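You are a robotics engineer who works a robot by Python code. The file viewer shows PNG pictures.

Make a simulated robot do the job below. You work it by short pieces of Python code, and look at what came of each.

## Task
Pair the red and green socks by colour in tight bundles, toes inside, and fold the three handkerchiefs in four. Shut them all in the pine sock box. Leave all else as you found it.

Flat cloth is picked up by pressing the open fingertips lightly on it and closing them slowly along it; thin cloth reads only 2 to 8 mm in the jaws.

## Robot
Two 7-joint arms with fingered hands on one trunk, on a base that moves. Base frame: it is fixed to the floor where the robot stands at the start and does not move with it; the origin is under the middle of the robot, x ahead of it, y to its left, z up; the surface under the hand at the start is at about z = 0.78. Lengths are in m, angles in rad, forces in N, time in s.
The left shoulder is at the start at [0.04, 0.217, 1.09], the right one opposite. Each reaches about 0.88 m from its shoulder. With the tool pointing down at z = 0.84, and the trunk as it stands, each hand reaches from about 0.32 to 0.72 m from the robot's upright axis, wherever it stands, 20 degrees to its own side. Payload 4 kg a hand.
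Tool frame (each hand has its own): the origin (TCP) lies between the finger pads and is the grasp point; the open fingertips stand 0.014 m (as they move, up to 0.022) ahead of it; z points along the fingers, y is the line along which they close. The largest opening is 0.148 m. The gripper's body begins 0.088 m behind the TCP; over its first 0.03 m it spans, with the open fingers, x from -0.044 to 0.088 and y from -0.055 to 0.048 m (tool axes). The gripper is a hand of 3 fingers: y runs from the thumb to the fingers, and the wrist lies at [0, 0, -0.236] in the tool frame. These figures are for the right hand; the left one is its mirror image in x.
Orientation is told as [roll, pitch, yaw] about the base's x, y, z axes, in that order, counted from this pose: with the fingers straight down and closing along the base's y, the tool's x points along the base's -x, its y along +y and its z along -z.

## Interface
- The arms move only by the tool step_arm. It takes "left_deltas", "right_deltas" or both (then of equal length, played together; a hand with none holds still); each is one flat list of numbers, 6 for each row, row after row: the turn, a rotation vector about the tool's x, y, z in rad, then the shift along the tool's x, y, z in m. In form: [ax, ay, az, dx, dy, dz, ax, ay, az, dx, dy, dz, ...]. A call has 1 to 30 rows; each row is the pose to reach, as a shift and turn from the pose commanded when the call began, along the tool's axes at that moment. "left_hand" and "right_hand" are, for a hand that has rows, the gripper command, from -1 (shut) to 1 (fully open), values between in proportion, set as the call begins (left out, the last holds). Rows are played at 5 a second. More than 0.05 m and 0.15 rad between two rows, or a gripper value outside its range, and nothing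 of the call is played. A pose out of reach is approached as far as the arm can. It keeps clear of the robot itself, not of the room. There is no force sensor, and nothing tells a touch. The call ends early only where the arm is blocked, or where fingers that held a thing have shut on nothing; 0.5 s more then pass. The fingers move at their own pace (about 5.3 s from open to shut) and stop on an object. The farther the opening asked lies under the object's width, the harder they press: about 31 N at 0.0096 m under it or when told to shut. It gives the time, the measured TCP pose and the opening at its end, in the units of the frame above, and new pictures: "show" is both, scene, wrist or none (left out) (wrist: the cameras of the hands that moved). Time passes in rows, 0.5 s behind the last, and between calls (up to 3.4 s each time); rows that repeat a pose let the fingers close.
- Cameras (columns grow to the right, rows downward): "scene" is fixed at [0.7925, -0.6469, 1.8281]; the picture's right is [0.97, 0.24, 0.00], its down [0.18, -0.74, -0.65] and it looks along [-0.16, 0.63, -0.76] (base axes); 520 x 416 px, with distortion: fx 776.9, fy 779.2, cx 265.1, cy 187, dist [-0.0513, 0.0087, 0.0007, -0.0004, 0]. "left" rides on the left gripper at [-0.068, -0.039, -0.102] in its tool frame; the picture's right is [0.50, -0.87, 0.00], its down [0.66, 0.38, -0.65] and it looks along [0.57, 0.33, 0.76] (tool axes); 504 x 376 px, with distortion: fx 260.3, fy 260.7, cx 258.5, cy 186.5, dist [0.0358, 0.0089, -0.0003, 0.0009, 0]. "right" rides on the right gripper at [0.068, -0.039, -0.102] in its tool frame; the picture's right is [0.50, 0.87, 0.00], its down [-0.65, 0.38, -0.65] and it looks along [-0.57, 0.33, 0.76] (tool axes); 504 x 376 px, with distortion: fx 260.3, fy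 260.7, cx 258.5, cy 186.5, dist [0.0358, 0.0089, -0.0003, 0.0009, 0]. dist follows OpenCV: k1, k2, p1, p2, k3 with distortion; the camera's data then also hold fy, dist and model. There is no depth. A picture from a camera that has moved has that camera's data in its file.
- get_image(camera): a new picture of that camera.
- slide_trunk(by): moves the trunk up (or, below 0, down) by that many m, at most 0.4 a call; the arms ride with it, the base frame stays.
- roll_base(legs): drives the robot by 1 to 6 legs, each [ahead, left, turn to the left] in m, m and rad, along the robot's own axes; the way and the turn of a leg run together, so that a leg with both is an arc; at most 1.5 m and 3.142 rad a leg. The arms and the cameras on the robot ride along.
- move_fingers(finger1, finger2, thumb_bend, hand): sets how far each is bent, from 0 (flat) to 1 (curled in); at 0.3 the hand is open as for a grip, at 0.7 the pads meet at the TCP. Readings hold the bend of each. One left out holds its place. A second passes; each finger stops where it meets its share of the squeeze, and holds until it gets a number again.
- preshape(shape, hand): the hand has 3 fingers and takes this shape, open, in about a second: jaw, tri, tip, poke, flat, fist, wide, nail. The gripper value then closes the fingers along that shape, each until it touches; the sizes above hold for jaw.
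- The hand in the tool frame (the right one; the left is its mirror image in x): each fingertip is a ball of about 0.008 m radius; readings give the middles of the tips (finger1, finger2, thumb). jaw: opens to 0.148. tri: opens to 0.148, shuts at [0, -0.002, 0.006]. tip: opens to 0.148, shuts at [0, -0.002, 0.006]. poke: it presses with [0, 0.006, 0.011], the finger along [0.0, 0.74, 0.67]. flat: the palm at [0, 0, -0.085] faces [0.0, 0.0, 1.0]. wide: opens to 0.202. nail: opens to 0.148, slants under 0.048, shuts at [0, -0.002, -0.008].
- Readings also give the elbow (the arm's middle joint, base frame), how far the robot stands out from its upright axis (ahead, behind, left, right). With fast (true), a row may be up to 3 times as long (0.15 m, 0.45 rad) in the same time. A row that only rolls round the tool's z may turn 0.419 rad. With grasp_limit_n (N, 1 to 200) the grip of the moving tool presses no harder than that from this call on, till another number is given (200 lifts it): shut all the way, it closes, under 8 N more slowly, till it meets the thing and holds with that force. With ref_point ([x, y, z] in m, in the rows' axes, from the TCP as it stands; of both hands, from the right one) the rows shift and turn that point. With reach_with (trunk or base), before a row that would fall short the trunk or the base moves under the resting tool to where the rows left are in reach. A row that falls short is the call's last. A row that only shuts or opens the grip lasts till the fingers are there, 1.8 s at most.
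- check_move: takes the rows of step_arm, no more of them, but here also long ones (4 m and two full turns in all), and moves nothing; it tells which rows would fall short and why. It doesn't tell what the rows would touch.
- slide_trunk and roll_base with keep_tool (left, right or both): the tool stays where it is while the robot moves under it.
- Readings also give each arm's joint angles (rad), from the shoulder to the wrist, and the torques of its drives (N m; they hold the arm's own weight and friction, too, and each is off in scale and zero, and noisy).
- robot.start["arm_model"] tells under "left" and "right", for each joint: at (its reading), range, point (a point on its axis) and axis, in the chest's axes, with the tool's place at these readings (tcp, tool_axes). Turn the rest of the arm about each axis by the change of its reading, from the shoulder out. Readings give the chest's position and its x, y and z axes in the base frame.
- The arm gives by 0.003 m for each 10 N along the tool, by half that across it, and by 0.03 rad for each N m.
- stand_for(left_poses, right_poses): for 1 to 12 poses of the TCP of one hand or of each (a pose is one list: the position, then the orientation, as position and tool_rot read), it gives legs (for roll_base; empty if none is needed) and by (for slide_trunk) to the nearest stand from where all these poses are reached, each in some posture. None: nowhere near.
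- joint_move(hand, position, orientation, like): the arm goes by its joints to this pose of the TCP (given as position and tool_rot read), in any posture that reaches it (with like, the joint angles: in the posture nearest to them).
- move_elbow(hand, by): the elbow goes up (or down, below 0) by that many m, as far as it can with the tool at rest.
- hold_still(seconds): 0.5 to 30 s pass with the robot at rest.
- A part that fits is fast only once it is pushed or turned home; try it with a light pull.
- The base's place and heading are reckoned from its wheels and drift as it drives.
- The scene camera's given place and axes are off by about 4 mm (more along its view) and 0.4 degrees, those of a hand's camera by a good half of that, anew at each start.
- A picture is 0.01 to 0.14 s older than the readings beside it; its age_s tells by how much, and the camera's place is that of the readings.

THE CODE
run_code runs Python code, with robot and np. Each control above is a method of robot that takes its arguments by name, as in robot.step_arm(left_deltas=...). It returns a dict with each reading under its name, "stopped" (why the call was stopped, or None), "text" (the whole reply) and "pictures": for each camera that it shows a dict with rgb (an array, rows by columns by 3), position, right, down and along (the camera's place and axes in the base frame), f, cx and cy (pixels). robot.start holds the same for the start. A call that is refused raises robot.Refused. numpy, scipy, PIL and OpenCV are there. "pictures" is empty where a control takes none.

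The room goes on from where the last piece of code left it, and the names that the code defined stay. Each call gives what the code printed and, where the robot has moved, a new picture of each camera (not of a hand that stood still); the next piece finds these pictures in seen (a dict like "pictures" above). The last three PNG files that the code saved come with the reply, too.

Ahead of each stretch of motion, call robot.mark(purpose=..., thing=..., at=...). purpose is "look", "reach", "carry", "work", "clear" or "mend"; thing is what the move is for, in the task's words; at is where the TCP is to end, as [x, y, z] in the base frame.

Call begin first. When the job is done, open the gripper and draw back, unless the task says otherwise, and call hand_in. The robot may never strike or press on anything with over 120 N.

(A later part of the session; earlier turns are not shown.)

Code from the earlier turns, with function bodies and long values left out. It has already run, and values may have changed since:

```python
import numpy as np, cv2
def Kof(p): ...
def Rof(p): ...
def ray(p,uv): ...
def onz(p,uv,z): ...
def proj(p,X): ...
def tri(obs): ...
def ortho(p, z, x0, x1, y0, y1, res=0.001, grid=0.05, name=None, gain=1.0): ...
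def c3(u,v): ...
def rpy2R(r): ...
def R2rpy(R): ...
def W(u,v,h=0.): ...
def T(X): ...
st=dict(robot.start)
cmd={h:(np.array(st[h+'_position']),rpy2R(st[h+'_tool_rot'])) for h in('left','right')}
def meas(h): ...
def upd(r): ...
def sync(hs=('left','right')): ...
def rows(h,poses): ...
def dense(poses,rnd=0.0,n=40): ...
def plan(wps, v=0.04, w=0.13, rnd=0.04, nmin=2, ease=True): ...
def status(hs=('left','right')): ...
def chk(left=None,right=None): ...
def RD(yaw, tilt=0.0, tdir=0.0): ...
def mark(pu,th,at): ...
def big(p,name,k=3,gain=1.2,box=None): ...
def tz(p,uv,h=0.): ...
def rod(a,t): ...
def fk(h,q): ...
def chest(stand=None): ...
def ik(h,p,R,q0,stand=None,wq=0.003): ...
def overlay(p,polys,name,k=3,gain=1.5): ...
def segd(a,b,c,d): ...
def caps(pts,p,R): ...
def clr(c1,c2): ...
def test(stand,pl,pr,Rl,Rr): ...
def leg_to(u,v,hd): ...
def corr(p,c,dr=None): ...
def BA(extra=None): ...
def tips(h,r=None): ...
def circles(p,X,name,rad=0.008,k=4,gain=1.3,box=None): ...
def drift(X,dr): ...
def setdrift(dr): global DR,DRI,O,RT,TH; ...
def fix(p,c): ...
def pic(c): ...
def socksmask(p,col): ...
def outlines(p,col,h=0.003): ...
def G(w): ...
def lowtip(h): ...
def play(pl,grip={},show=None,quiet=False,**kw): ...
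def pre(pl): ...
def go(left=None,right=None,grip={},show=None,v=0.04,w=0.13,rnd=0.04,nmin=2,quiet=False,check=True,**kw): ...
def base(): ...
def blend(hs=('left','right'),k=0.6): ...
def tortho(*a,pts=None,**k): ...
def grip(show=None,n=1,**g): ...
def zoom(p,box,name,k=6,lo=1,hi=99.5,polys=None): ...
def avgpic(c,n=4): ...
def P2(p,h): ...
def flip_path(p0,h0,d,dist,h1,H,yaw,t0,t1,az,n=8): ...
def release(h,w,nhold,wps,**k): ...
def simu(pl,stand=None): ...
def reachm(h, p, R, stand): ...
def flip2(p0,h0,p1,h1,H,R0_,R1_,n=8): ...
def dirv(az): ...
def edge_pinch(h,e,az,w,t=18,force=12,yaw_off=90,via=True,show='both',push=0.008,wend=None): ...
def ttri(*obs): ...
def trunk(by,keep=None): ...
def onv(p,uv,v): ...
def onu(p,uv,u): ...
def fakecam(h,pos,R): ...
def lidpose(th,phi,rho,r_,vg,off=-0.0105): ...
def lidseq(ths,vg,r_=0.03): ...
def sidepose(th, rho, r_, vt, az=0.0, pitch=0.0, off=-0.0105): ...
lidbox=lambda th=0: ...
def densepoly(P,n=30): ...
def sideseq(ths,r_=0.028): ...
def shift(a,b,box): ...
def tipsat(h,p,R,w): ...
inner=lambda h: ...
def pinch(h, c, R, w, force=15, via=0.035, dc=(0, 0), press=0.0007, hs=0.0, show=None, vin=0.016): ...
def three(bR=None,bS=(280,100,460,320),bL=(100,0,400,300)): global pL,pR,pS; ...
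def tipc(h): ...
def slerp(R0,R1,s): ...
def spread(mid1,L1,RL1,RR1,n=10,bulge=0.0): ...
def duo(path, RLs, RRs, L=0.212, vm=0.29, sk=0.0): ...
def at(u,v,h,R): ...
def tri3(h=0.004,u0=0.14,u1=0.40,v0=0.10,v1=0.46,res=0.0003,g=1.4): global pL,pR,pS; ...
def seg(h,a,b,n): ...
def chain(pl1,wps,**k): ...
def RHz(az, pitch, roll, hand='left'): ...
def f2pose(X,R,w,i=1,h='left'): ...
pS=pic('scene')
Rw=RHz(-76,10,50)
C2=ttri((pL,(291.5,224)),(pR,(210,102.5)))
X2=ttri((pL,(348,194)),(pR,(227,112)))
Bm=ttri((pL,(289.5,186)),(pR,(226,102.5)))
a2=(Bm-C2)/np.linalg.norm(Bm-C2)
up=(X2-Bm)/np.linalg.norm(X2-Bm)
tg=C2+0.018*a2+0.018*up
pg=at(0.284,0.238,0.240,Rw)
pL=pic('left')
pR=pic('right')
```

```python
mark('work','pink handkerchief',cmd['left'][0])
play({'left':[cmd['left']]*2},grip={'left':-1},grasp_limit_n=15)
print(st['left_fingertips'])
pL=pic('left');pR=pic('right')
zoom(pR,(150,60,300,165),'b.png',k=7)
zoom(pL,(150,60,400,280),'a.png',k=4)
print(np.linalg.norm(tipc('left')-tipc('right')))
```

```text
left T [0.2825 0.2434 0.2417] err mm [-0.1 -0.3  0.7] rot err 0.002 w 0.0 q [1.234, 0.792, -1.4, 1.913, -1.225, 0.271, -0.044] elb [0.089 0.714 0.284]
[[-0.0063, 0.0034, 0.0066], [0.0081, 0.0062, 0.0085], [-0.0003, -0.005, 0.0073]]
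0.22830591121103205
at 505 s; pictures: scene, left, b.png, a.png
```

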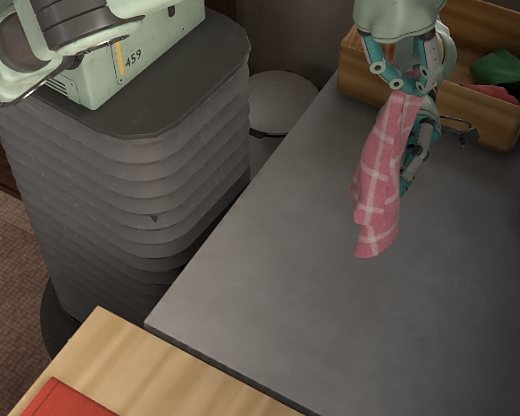

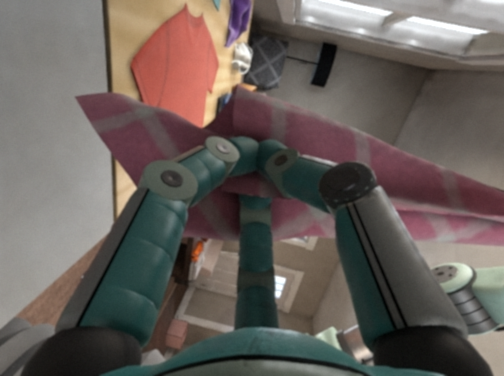

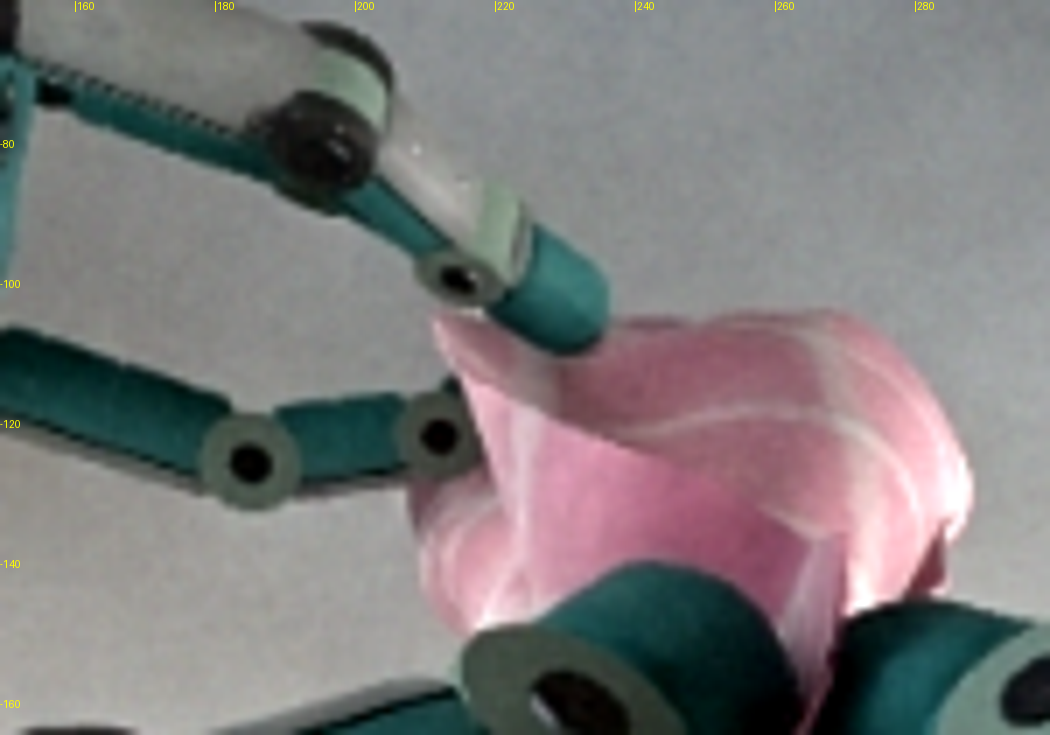

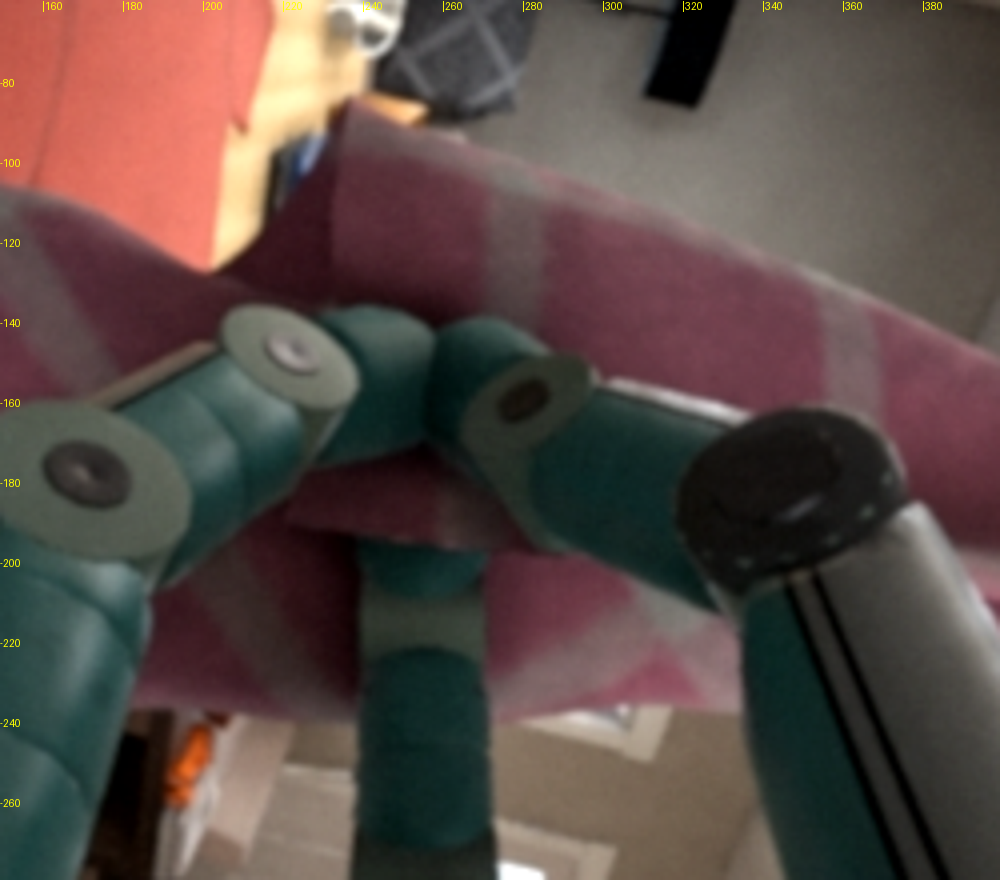

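```python
RLp=RD(28,22,-40);RRp=RD(138,20,30);Lp=0.224
wl,wr_=spread((0.21,0.29,0.31),Lp,RLp,RRp,bulge=0.01)
pl=plan({'left':wl,'right':wr_},v=0.022,w=0.09,rnd=0.01);print(len(pl['left']),pre(pl));simu(pl)
```

```text
L0 0.2283
16 True
[(0, 0, 221), (0, 0, 219), (0, 0, 215), (0, 0, 212), (0, 0, 208), (0, 0, 203), (0, 0, 198), (0, 0, 193), (0, 0, 188), (0, 0, 183), (0, 0, 177), (0, 0, 172), (0, 0, 166), (0, 0, 160), (0, 0, 155), (0, 0, 154)]
{'left': array([ 2.2324,  0.8104, -1.8488,  2.1243, -1.7302,  1.4458, -0.1294]), 'right': array([ 2.2187,  0.5356, -1.86  ,  1.9819, -1.677 ,  1.3817,  0.0799])}
at 505 s; pictures: scene
```

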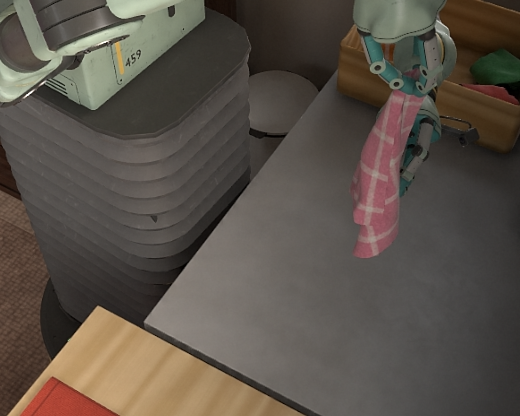

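```python
mark('work','pink handkerchief',wl[-1][0])
play(pl)
three(bR=(0,0,504,376),bS=(230,80,440,330),bL=(0,0,504,376))
```

```text
left T [0.2082 0.4023 0.3165] err mm [-0.4 -1.1  0.9] rot err 0.003 w 0.0 q [2.264, 0.805, -1.892, 2.145, -1.712, 1.403, -0.099] elb [0.0419 0.7225 0.539 ]
right T [0.2075 0.176  0.3167] err mm [-0.9 -0.7  1.1] rot err 0.004 w 0.0 q [2.213, 0.546, -1.854, 2.007, -1.691, 1.381, 0.099] elb [ 0.0232 -0.1209  0.56  ]
at 510 s; pictures: scene, right, left, a.png, b.png
```

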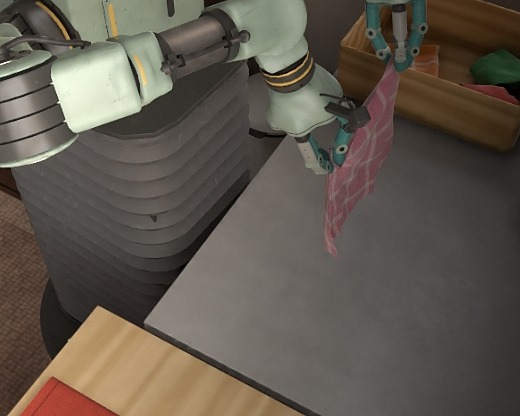

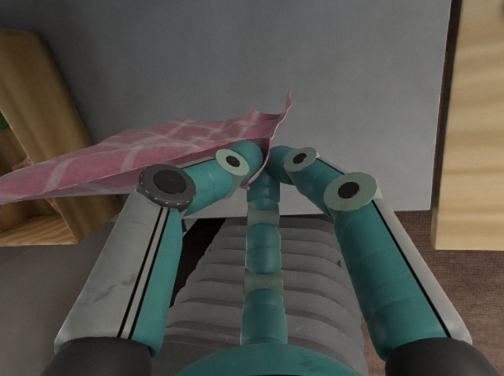

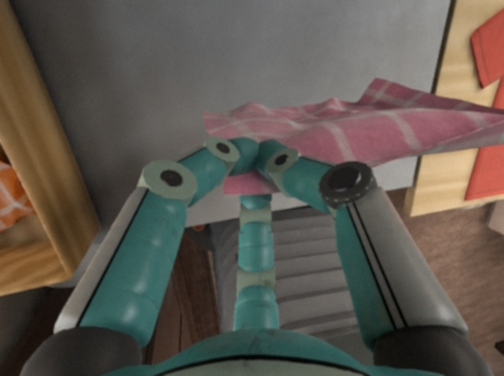

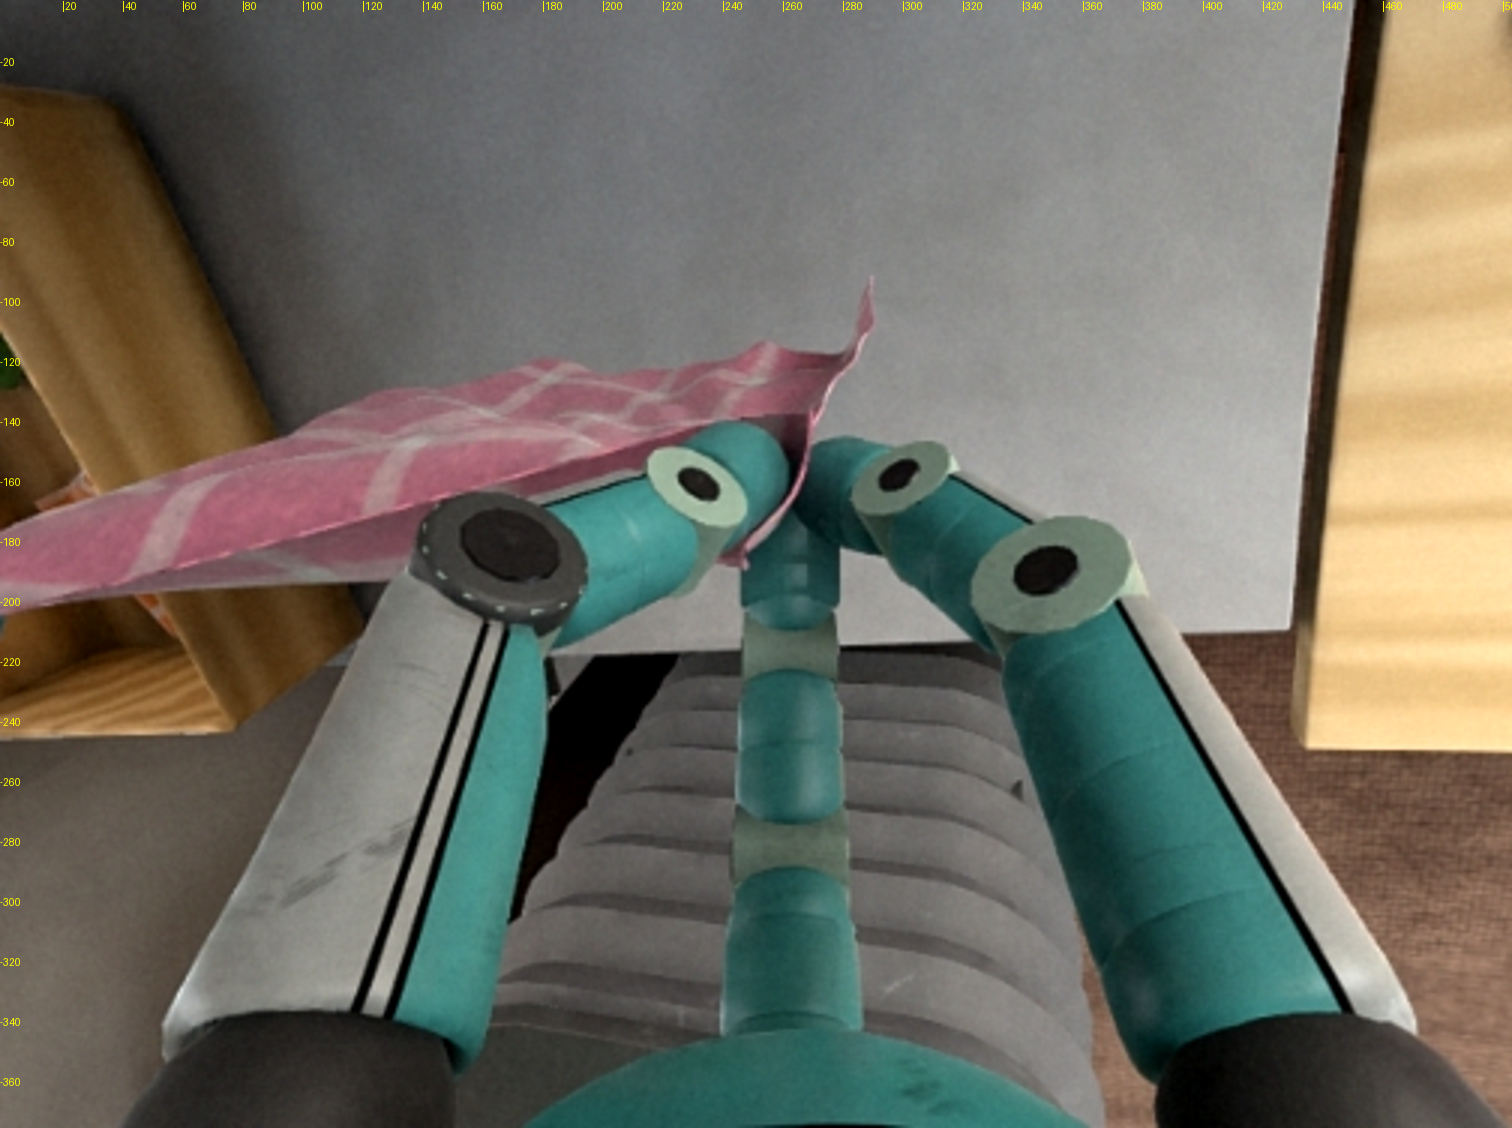

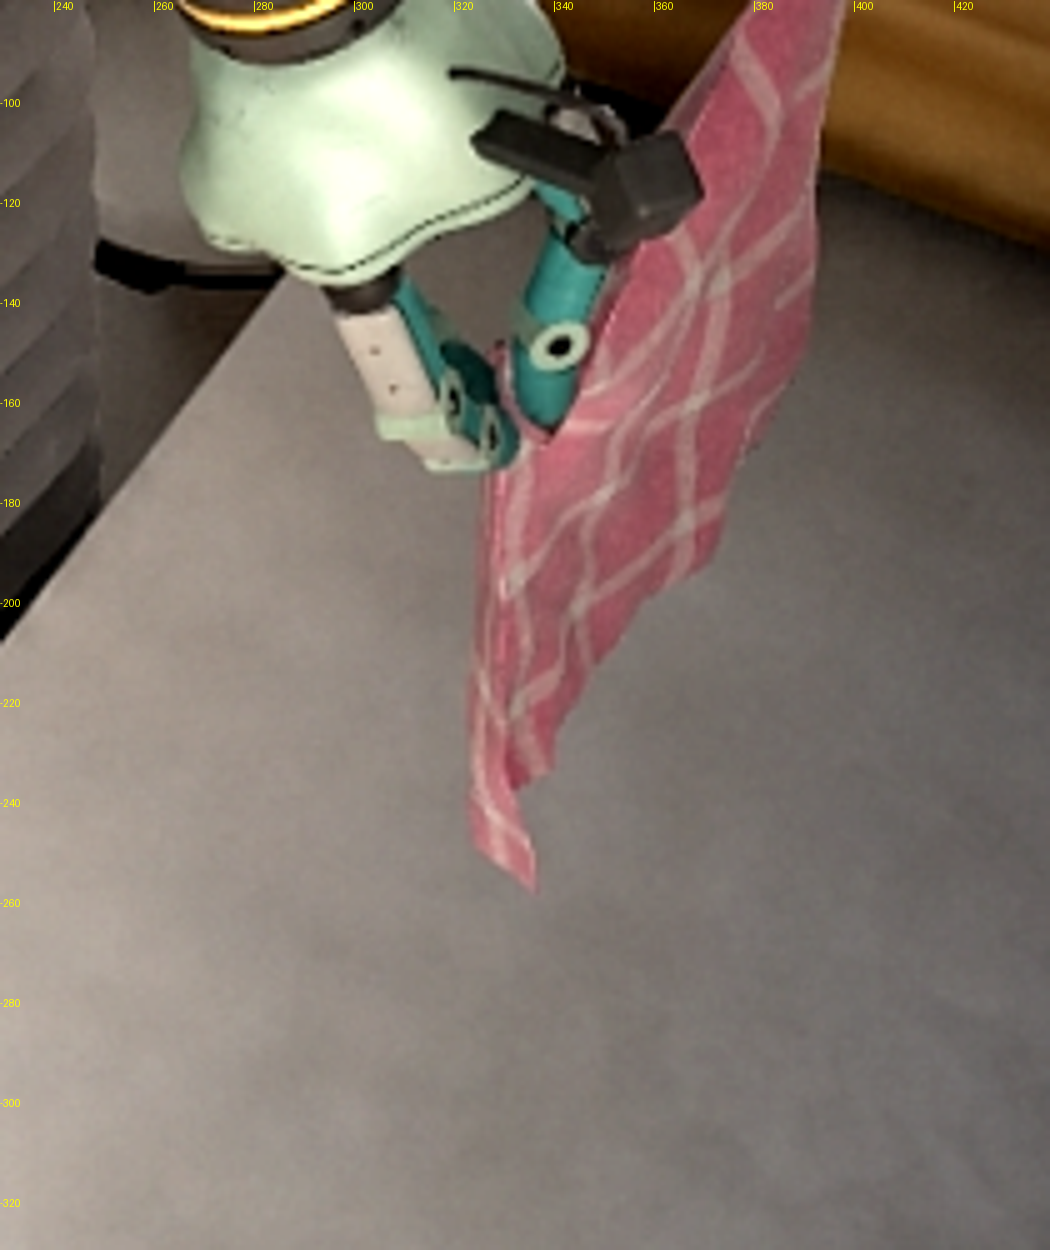

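```python
ttri((pS,(336,258)),(pR,(289,91)),(pL,(376,78)))
ttri((pS,(392,130)),(pL,(204,113)))
ttri((pS,(324,249)),(pR,(289,107)))
ttri((pS,(371,191)),(pR,(182,119)),(pL,(251,101)))
print(T(tipc('left')),T(tipc('right')))
```

```text
[0.2309 0.1878 0.1004] [array([0.6, 0.2]), array([-0.1, -1.9]), array([-0.1,  2.5])]
[0.2159 0.4196 0.1581] [array([2.4, 0.8]), array([1.3, 4. ])]
[0.2102 0.1889 0.1078] [array([0.8, 0.2]), array([0.4, 1. ])]
[0.2153 0.3541 0.0746] [array([0.8, 0.3]), array([-0.3, -1.3]), array([0.4, 2.5])]
[0.21  0.402 0.31 ] [0.21  0.178 0.31 ]
at 510 s; pictures: none, as the robot has not moved
```

```python
status()
pR=avgpic('right');pL=avgpic('left');pS=avgpic('scene')
zoom(pS,(305,50,420,270),'a.png',k=5,polys=[[W(0.21,0.42,0.325),W(0.21,0.16,0.325),W(0.21,0.16,0.068),W(0.21,0.42,0.068),W(0.21,0.42,0.325)]])
zoom(pL,(185,55,504,200),'b.png',k=4)
zoom(pR,(0,70,320,215),'c.png',k=4)
```

```text
left T [0.2082 0.4023 0.3165] err mm [-0.4 -1.1  0.9] rot err 0.003 w 0.0 q [2.264, 0.805, -1.892, 2.145, -1.712, 1.403, -0.099] elb [0.0419 0.7225 0.539 ]
right T [0.2075 0.176  0.3167] err mm [-0.9 -0.7  1.1] rot err 0.004 w 0.0 q [2.213, 0.546, -1.854, 2.007, -1.691, 1.381, 0.099] elb [ 0.0232 -0.1209  0.56  ]
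at 510 s; pictures: a.png, b.png, c.png
```

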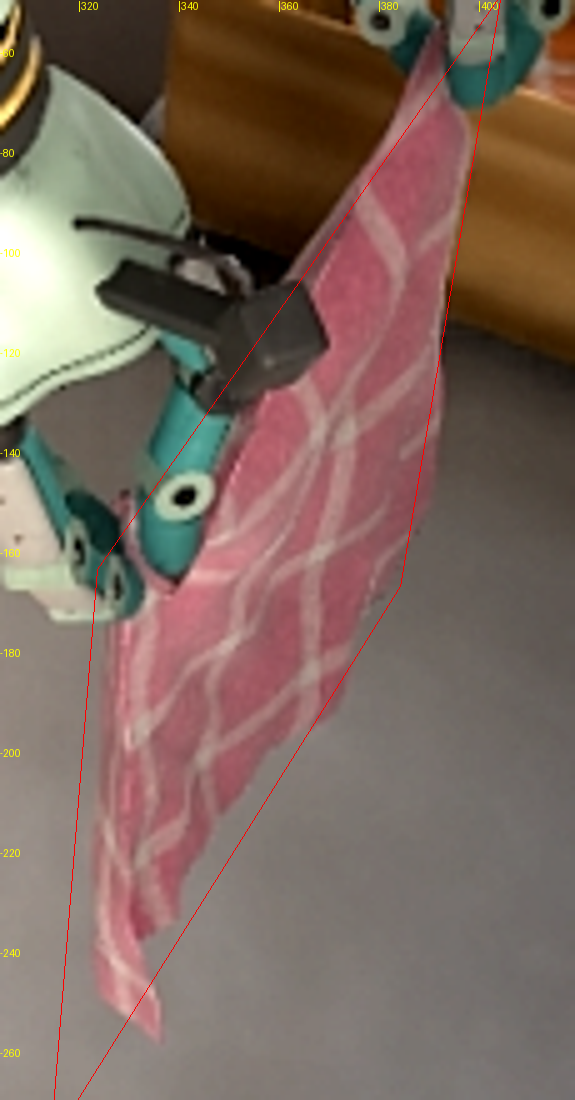

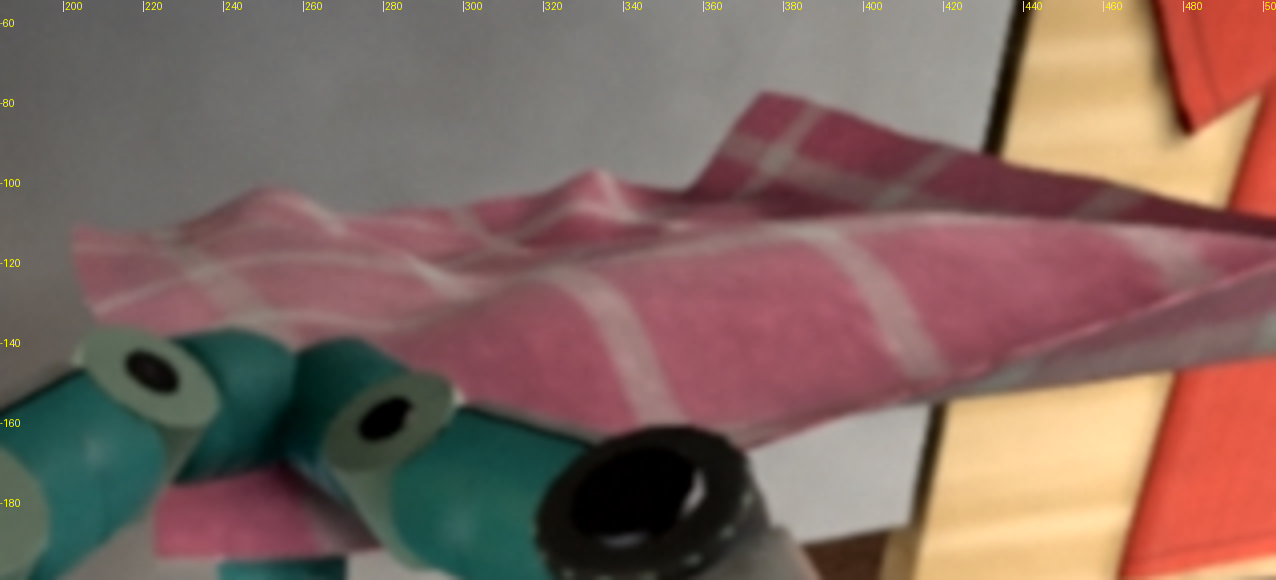

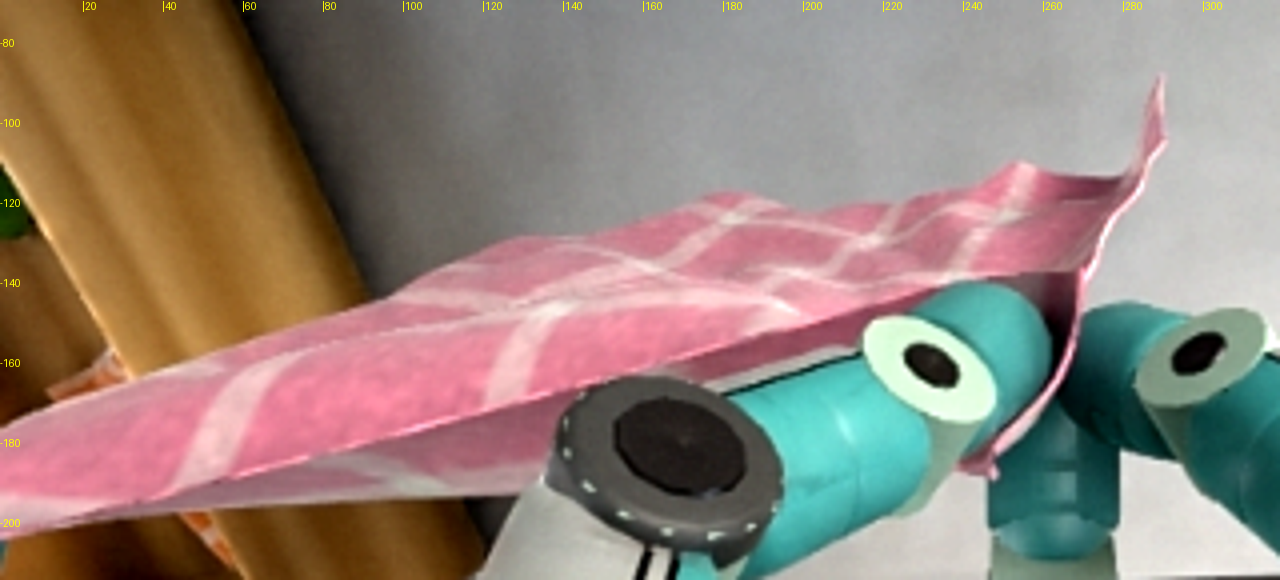

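```python
RRp2=RD(82,30,25);RLp2=RD(28,20,-40);Lp=0.221
wl=[at(0.18,0.29+Lp/2,0.268,RLp2)];wr_=[at(0.18,0.29-Lp/2,0.258,RRp2)]
mark('work','pink handkerchief',wl[-1][0])
go(left=wl,right=wr_,v=0.02,w=0.12)
pR=avgpic('right');pL=avgpic('left');pS=avgpic('scene')
zoom(pS,(270,70,420,300),'a.png',k=5)
zoom(pL,(150,20,504,220),'b.png',k=3)
zoom(pR,(30,0,400,260),'c.png',k=3)
```

```text
left T [0.1781 0.4015 0.2741] err mm [-0.4 -0.2  0.5] rot err 0.002 w 0.0 q [2.21, 0.812, -1.909, 2.285, -1.798, 1.372, 0.052] elb [0.0499 0.7237 0.525 ]
right T [0.177  0.1778 0.264 ] err mm [-0.4 -0.3  0.8] rot err 0.002 w 0.0 q [2.077, 0.62, -1.805, 2.347, -2.129, 1.358, 1.482] elb [ 0.0333 -0.1451  0.517 ]
at 514 s; pictures: scene, right, left, a.png, b.png, c.png
```

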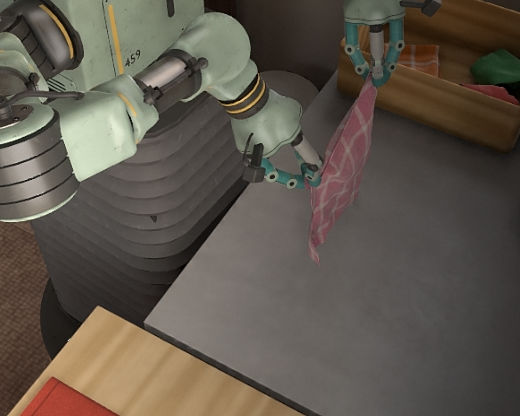

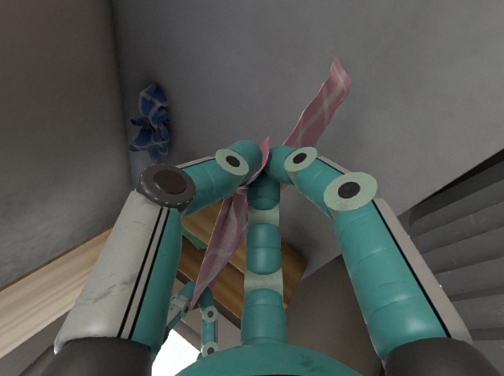

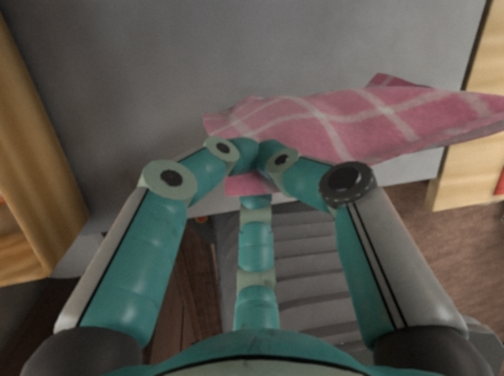

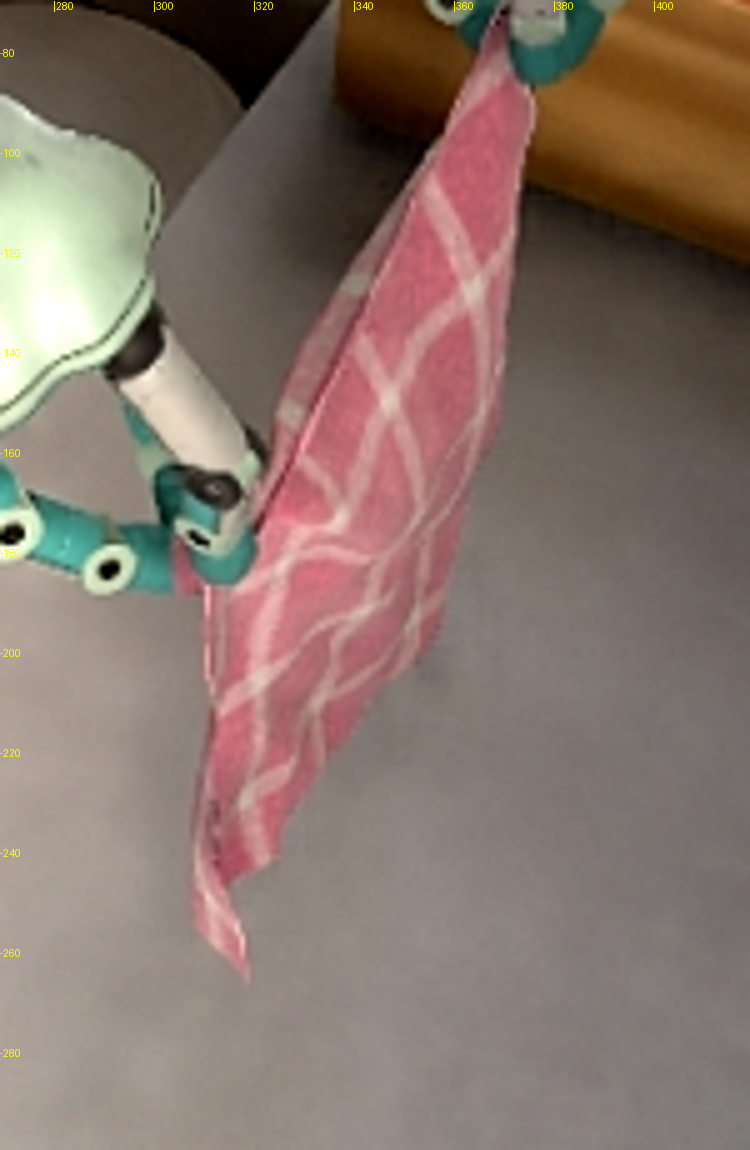

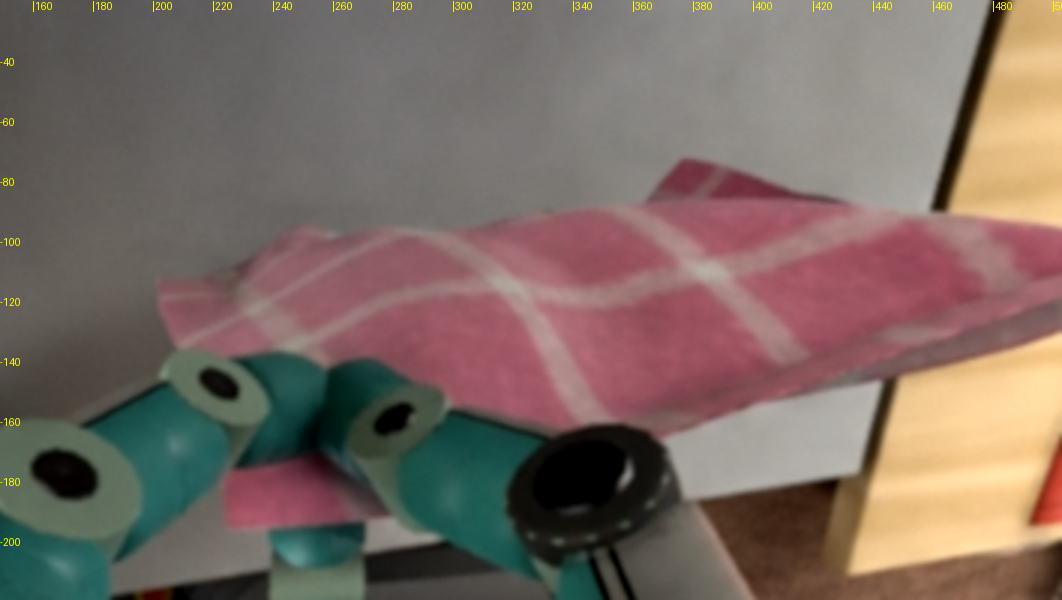

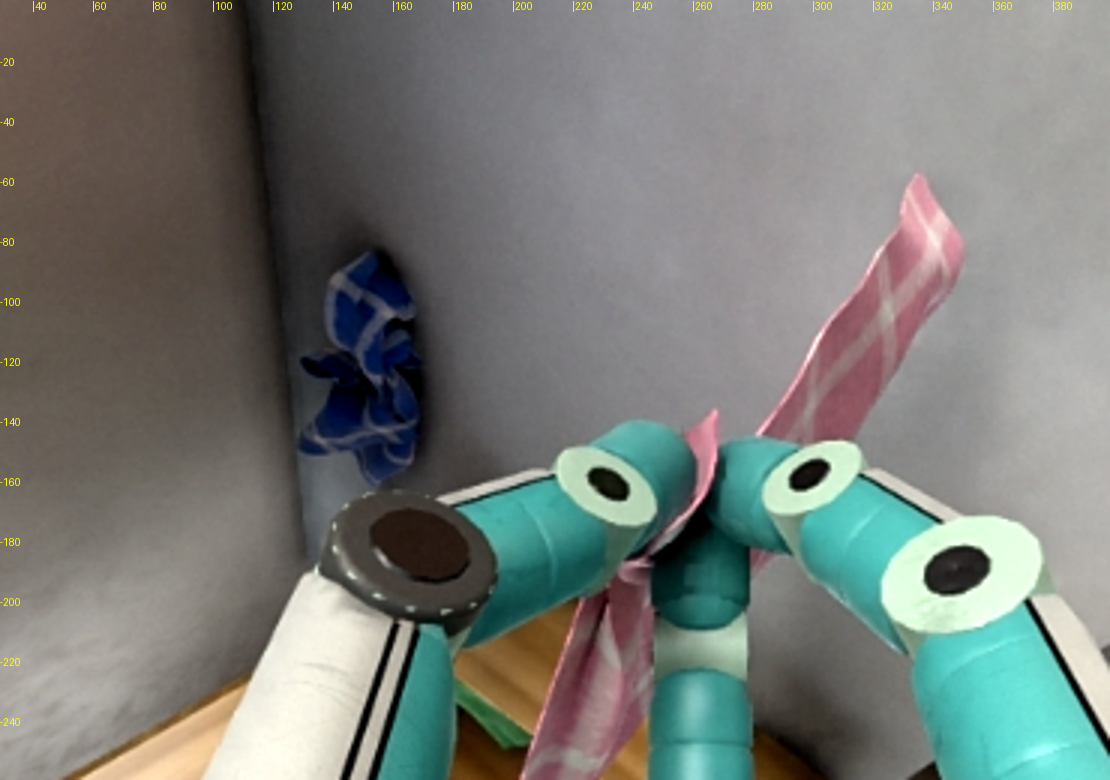

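```python
status()
ttri((pS,(318,265)),(pR,(335,57)),(pL,(377,72)))
ttri((pS,(308,255)),(pR,(350,82)))
ttri((pS,(355,198)),(pL,(251,95)))
for hh in (0.02,0.03,0.04,0.05): print(hh,tz(pL,(202,112),hh))
```

```text
left T [0.1781 0.4015 0.2741] err mm [-0.4 -0.2  0.5] rot err 0.002 w 0.0 q [2.21, 0.812, -1.909, 2.285, -1.798, 1.372, 0.052] elb [0.0499 0.7237 0.525 ]
right T [0.177  0.1778 0.264 ] err mm [-0.4 -0.3  0.8] rot err 0.002 w 0.0 q [2.077, 0.62, -1.805, 2.347, -2.129, 1.358, 1.482] elb [ 0.0333 -0.1451  0.517 ]
[0.2031 0.1922 0.055 ] [array([1.7, 0.9]), array([0.1, 0.6]), array([0.4, 2.1])]
[0.1759 0.2064 0.0485] [array([ 0.3, -0.2]), array([ 0.6, -0.3])]
[0.1882 0.3587 0.0356] [array([1. , 0.4]), array([0.4, 1.5])]
0.02 [0.1721 0.4252 0.02  ]
0.03 [0.1737 0.4251 0.03  ]
0.04 [0.1752 0.425  0.04  ]
0.05 [0.1767 0.425  0.05  ]
at 514 s; pictures: none, as the robot has not moved
```

```python
Lp=0.222
path=[(0.183,0.243,0.030,0.285),(0.222,0.226,0.030,0.292),(0.272,0.192,0.028,0.297),(0.365,0.116,0.022,0.297)]
RRs=[RRp2,RD(84,30,25),RD(90,28,25),RD(100,26,25)];RLs=[RLp2,RD(28,20,-40),RD(28,22,-35),RD(28,24,-30)]
wl=[at(u,vm+Lp/2,h,R) for (u,h,d,vm),R in zip(path,RLs)]
wr_=[at(u,vm-Lp/2+0.002,h-d,R) for (u,h,d,vm),R in zip(path,RRs)]
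mark('work','pink handkerchief',wl[-1][0])
go(left=wl,right=wr_,v=0.016,w=0.08,rnd=0.02)
tri3(0.004,0.14,0.42,0.12,0.48)
```

```text
left T [0.3631 0.4096 0.1222] err mm [0.3 0.3 0.7] rot err 0.003 w 0.0 q [1.789, 0.658, -2.028, 1.714, -2.0, 1.037, -0.143] elb [0.1233 0.6739 0.424 ]
right T [0.3634 0.1875 0.0998] err mm [0.9 0.3 0.4] rot err 0.005 w 0.0 q [1.707, 0.368, -2.0, 1.566, -2.056, 0.988, 0.813] elb [ 0.1101 -0.0681  0.407 ]
at 518 s; pictures: scene, right, left, a.png, b.png, c.png
```

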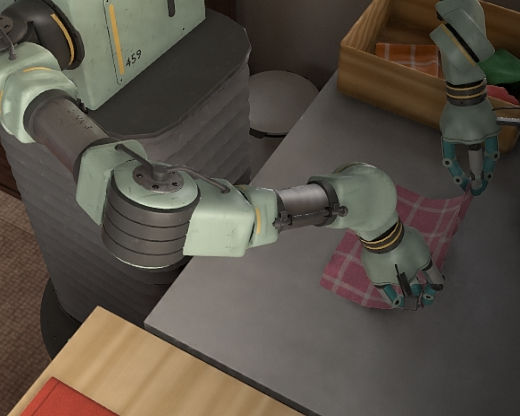

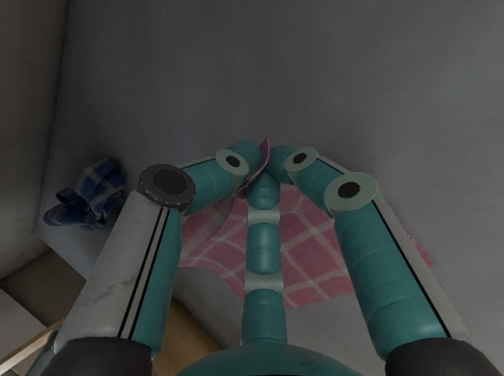

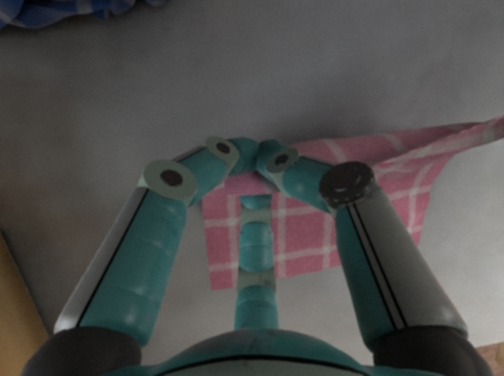

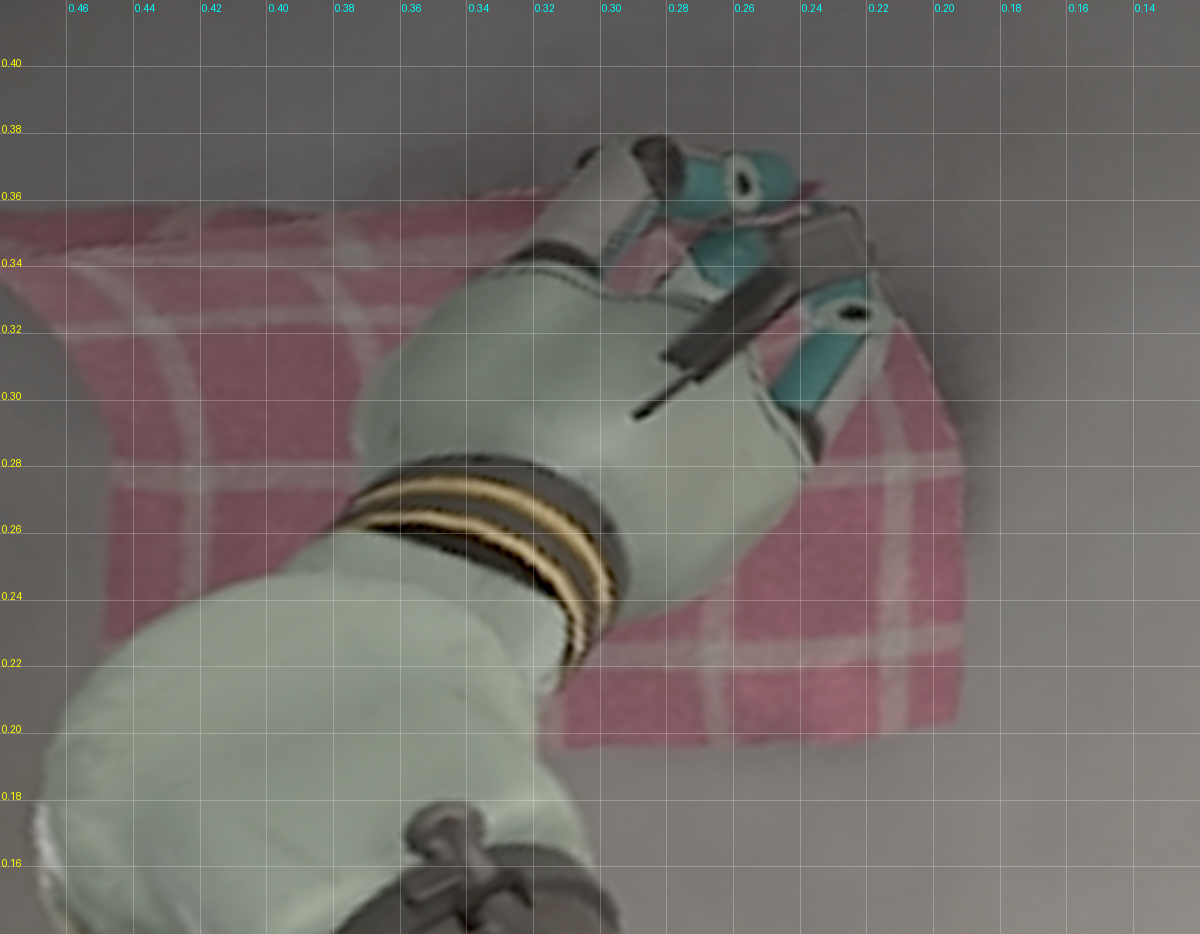

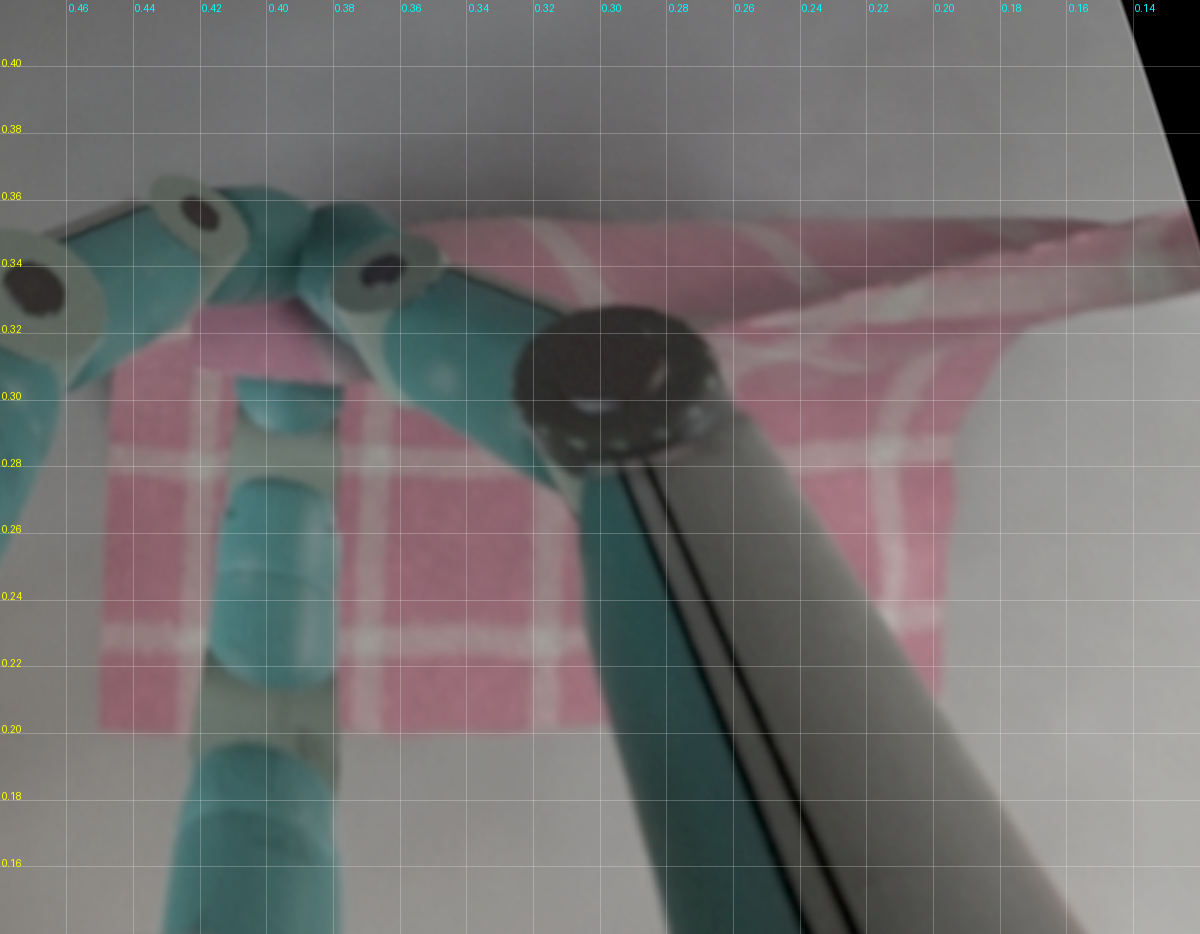

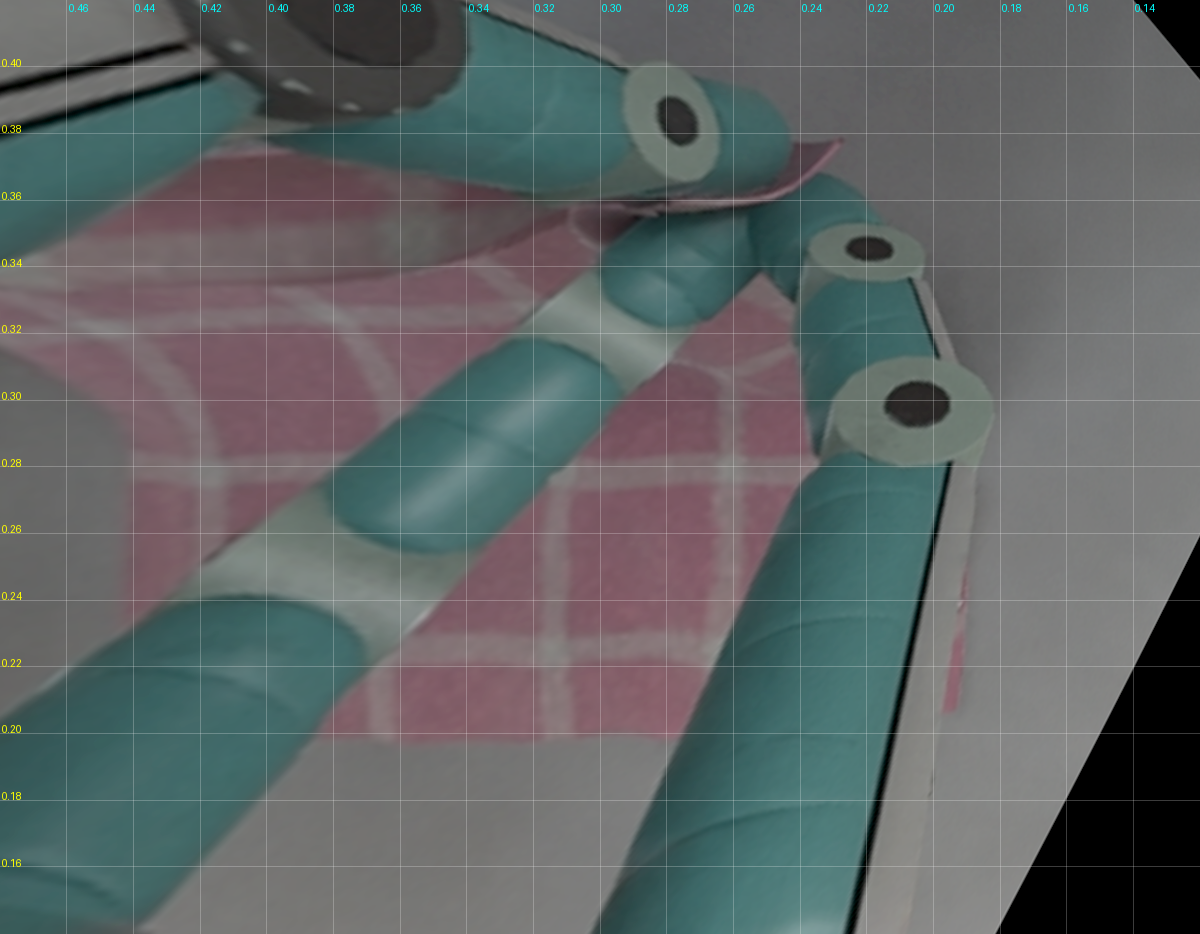

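```python
path=[(0.327,0.106,0.020,0.308),(0.283,0.076,0.015,0.318),(0.253,0.042,0.008,0.321),(0.232,0.024,0.002,0.321)]
RRs=[RD(108,26,25),RD(120,25,25),RD(130,24,25),RD(135,24,25)];RLs=[RD(28,24,-28),RD(28,24,-25),RD(28,24,-25),RD(28,24,-25)]
wl=[at(u,vm+Lp/2,h,R) for (u,h,d,vm),R in zip(path,RLs)]
wr_=[at(u+0.005,vm-Lp/2,h-d,R) for (u,h,d,vm),R in zip(path,RRs)]
mark('work','pink handkerchief',wl[-1][0])
go(left=wl,right=wr_,v=0.016,w=0.09,rnd=0.02)
tri3(0.008,0.14,0.40,0.14,0.49)
```

```text
left T [0.2306 0.4335 0.0301] err mm [0.9 0.2 0.6] rot err 0.005 w 0.0 q [1.623, 0.799, -2.145, 2.185, -2.639, 1.127, 0.375] elb [0.0991 0.719  0.371 ]
right T [0.2353 0.209  0.0281] err mm [ 0.5 -0.1  0.6] rot err 0.005 w 0.0 q [1.688, 0.339, -2.203, 1.986, -2.508, 1.016, 0.831] elb [ 0.1142 -0.0607  0.397 ]
at 528 s; pictures: scene, right, left, a.png, b.png, c.png
```

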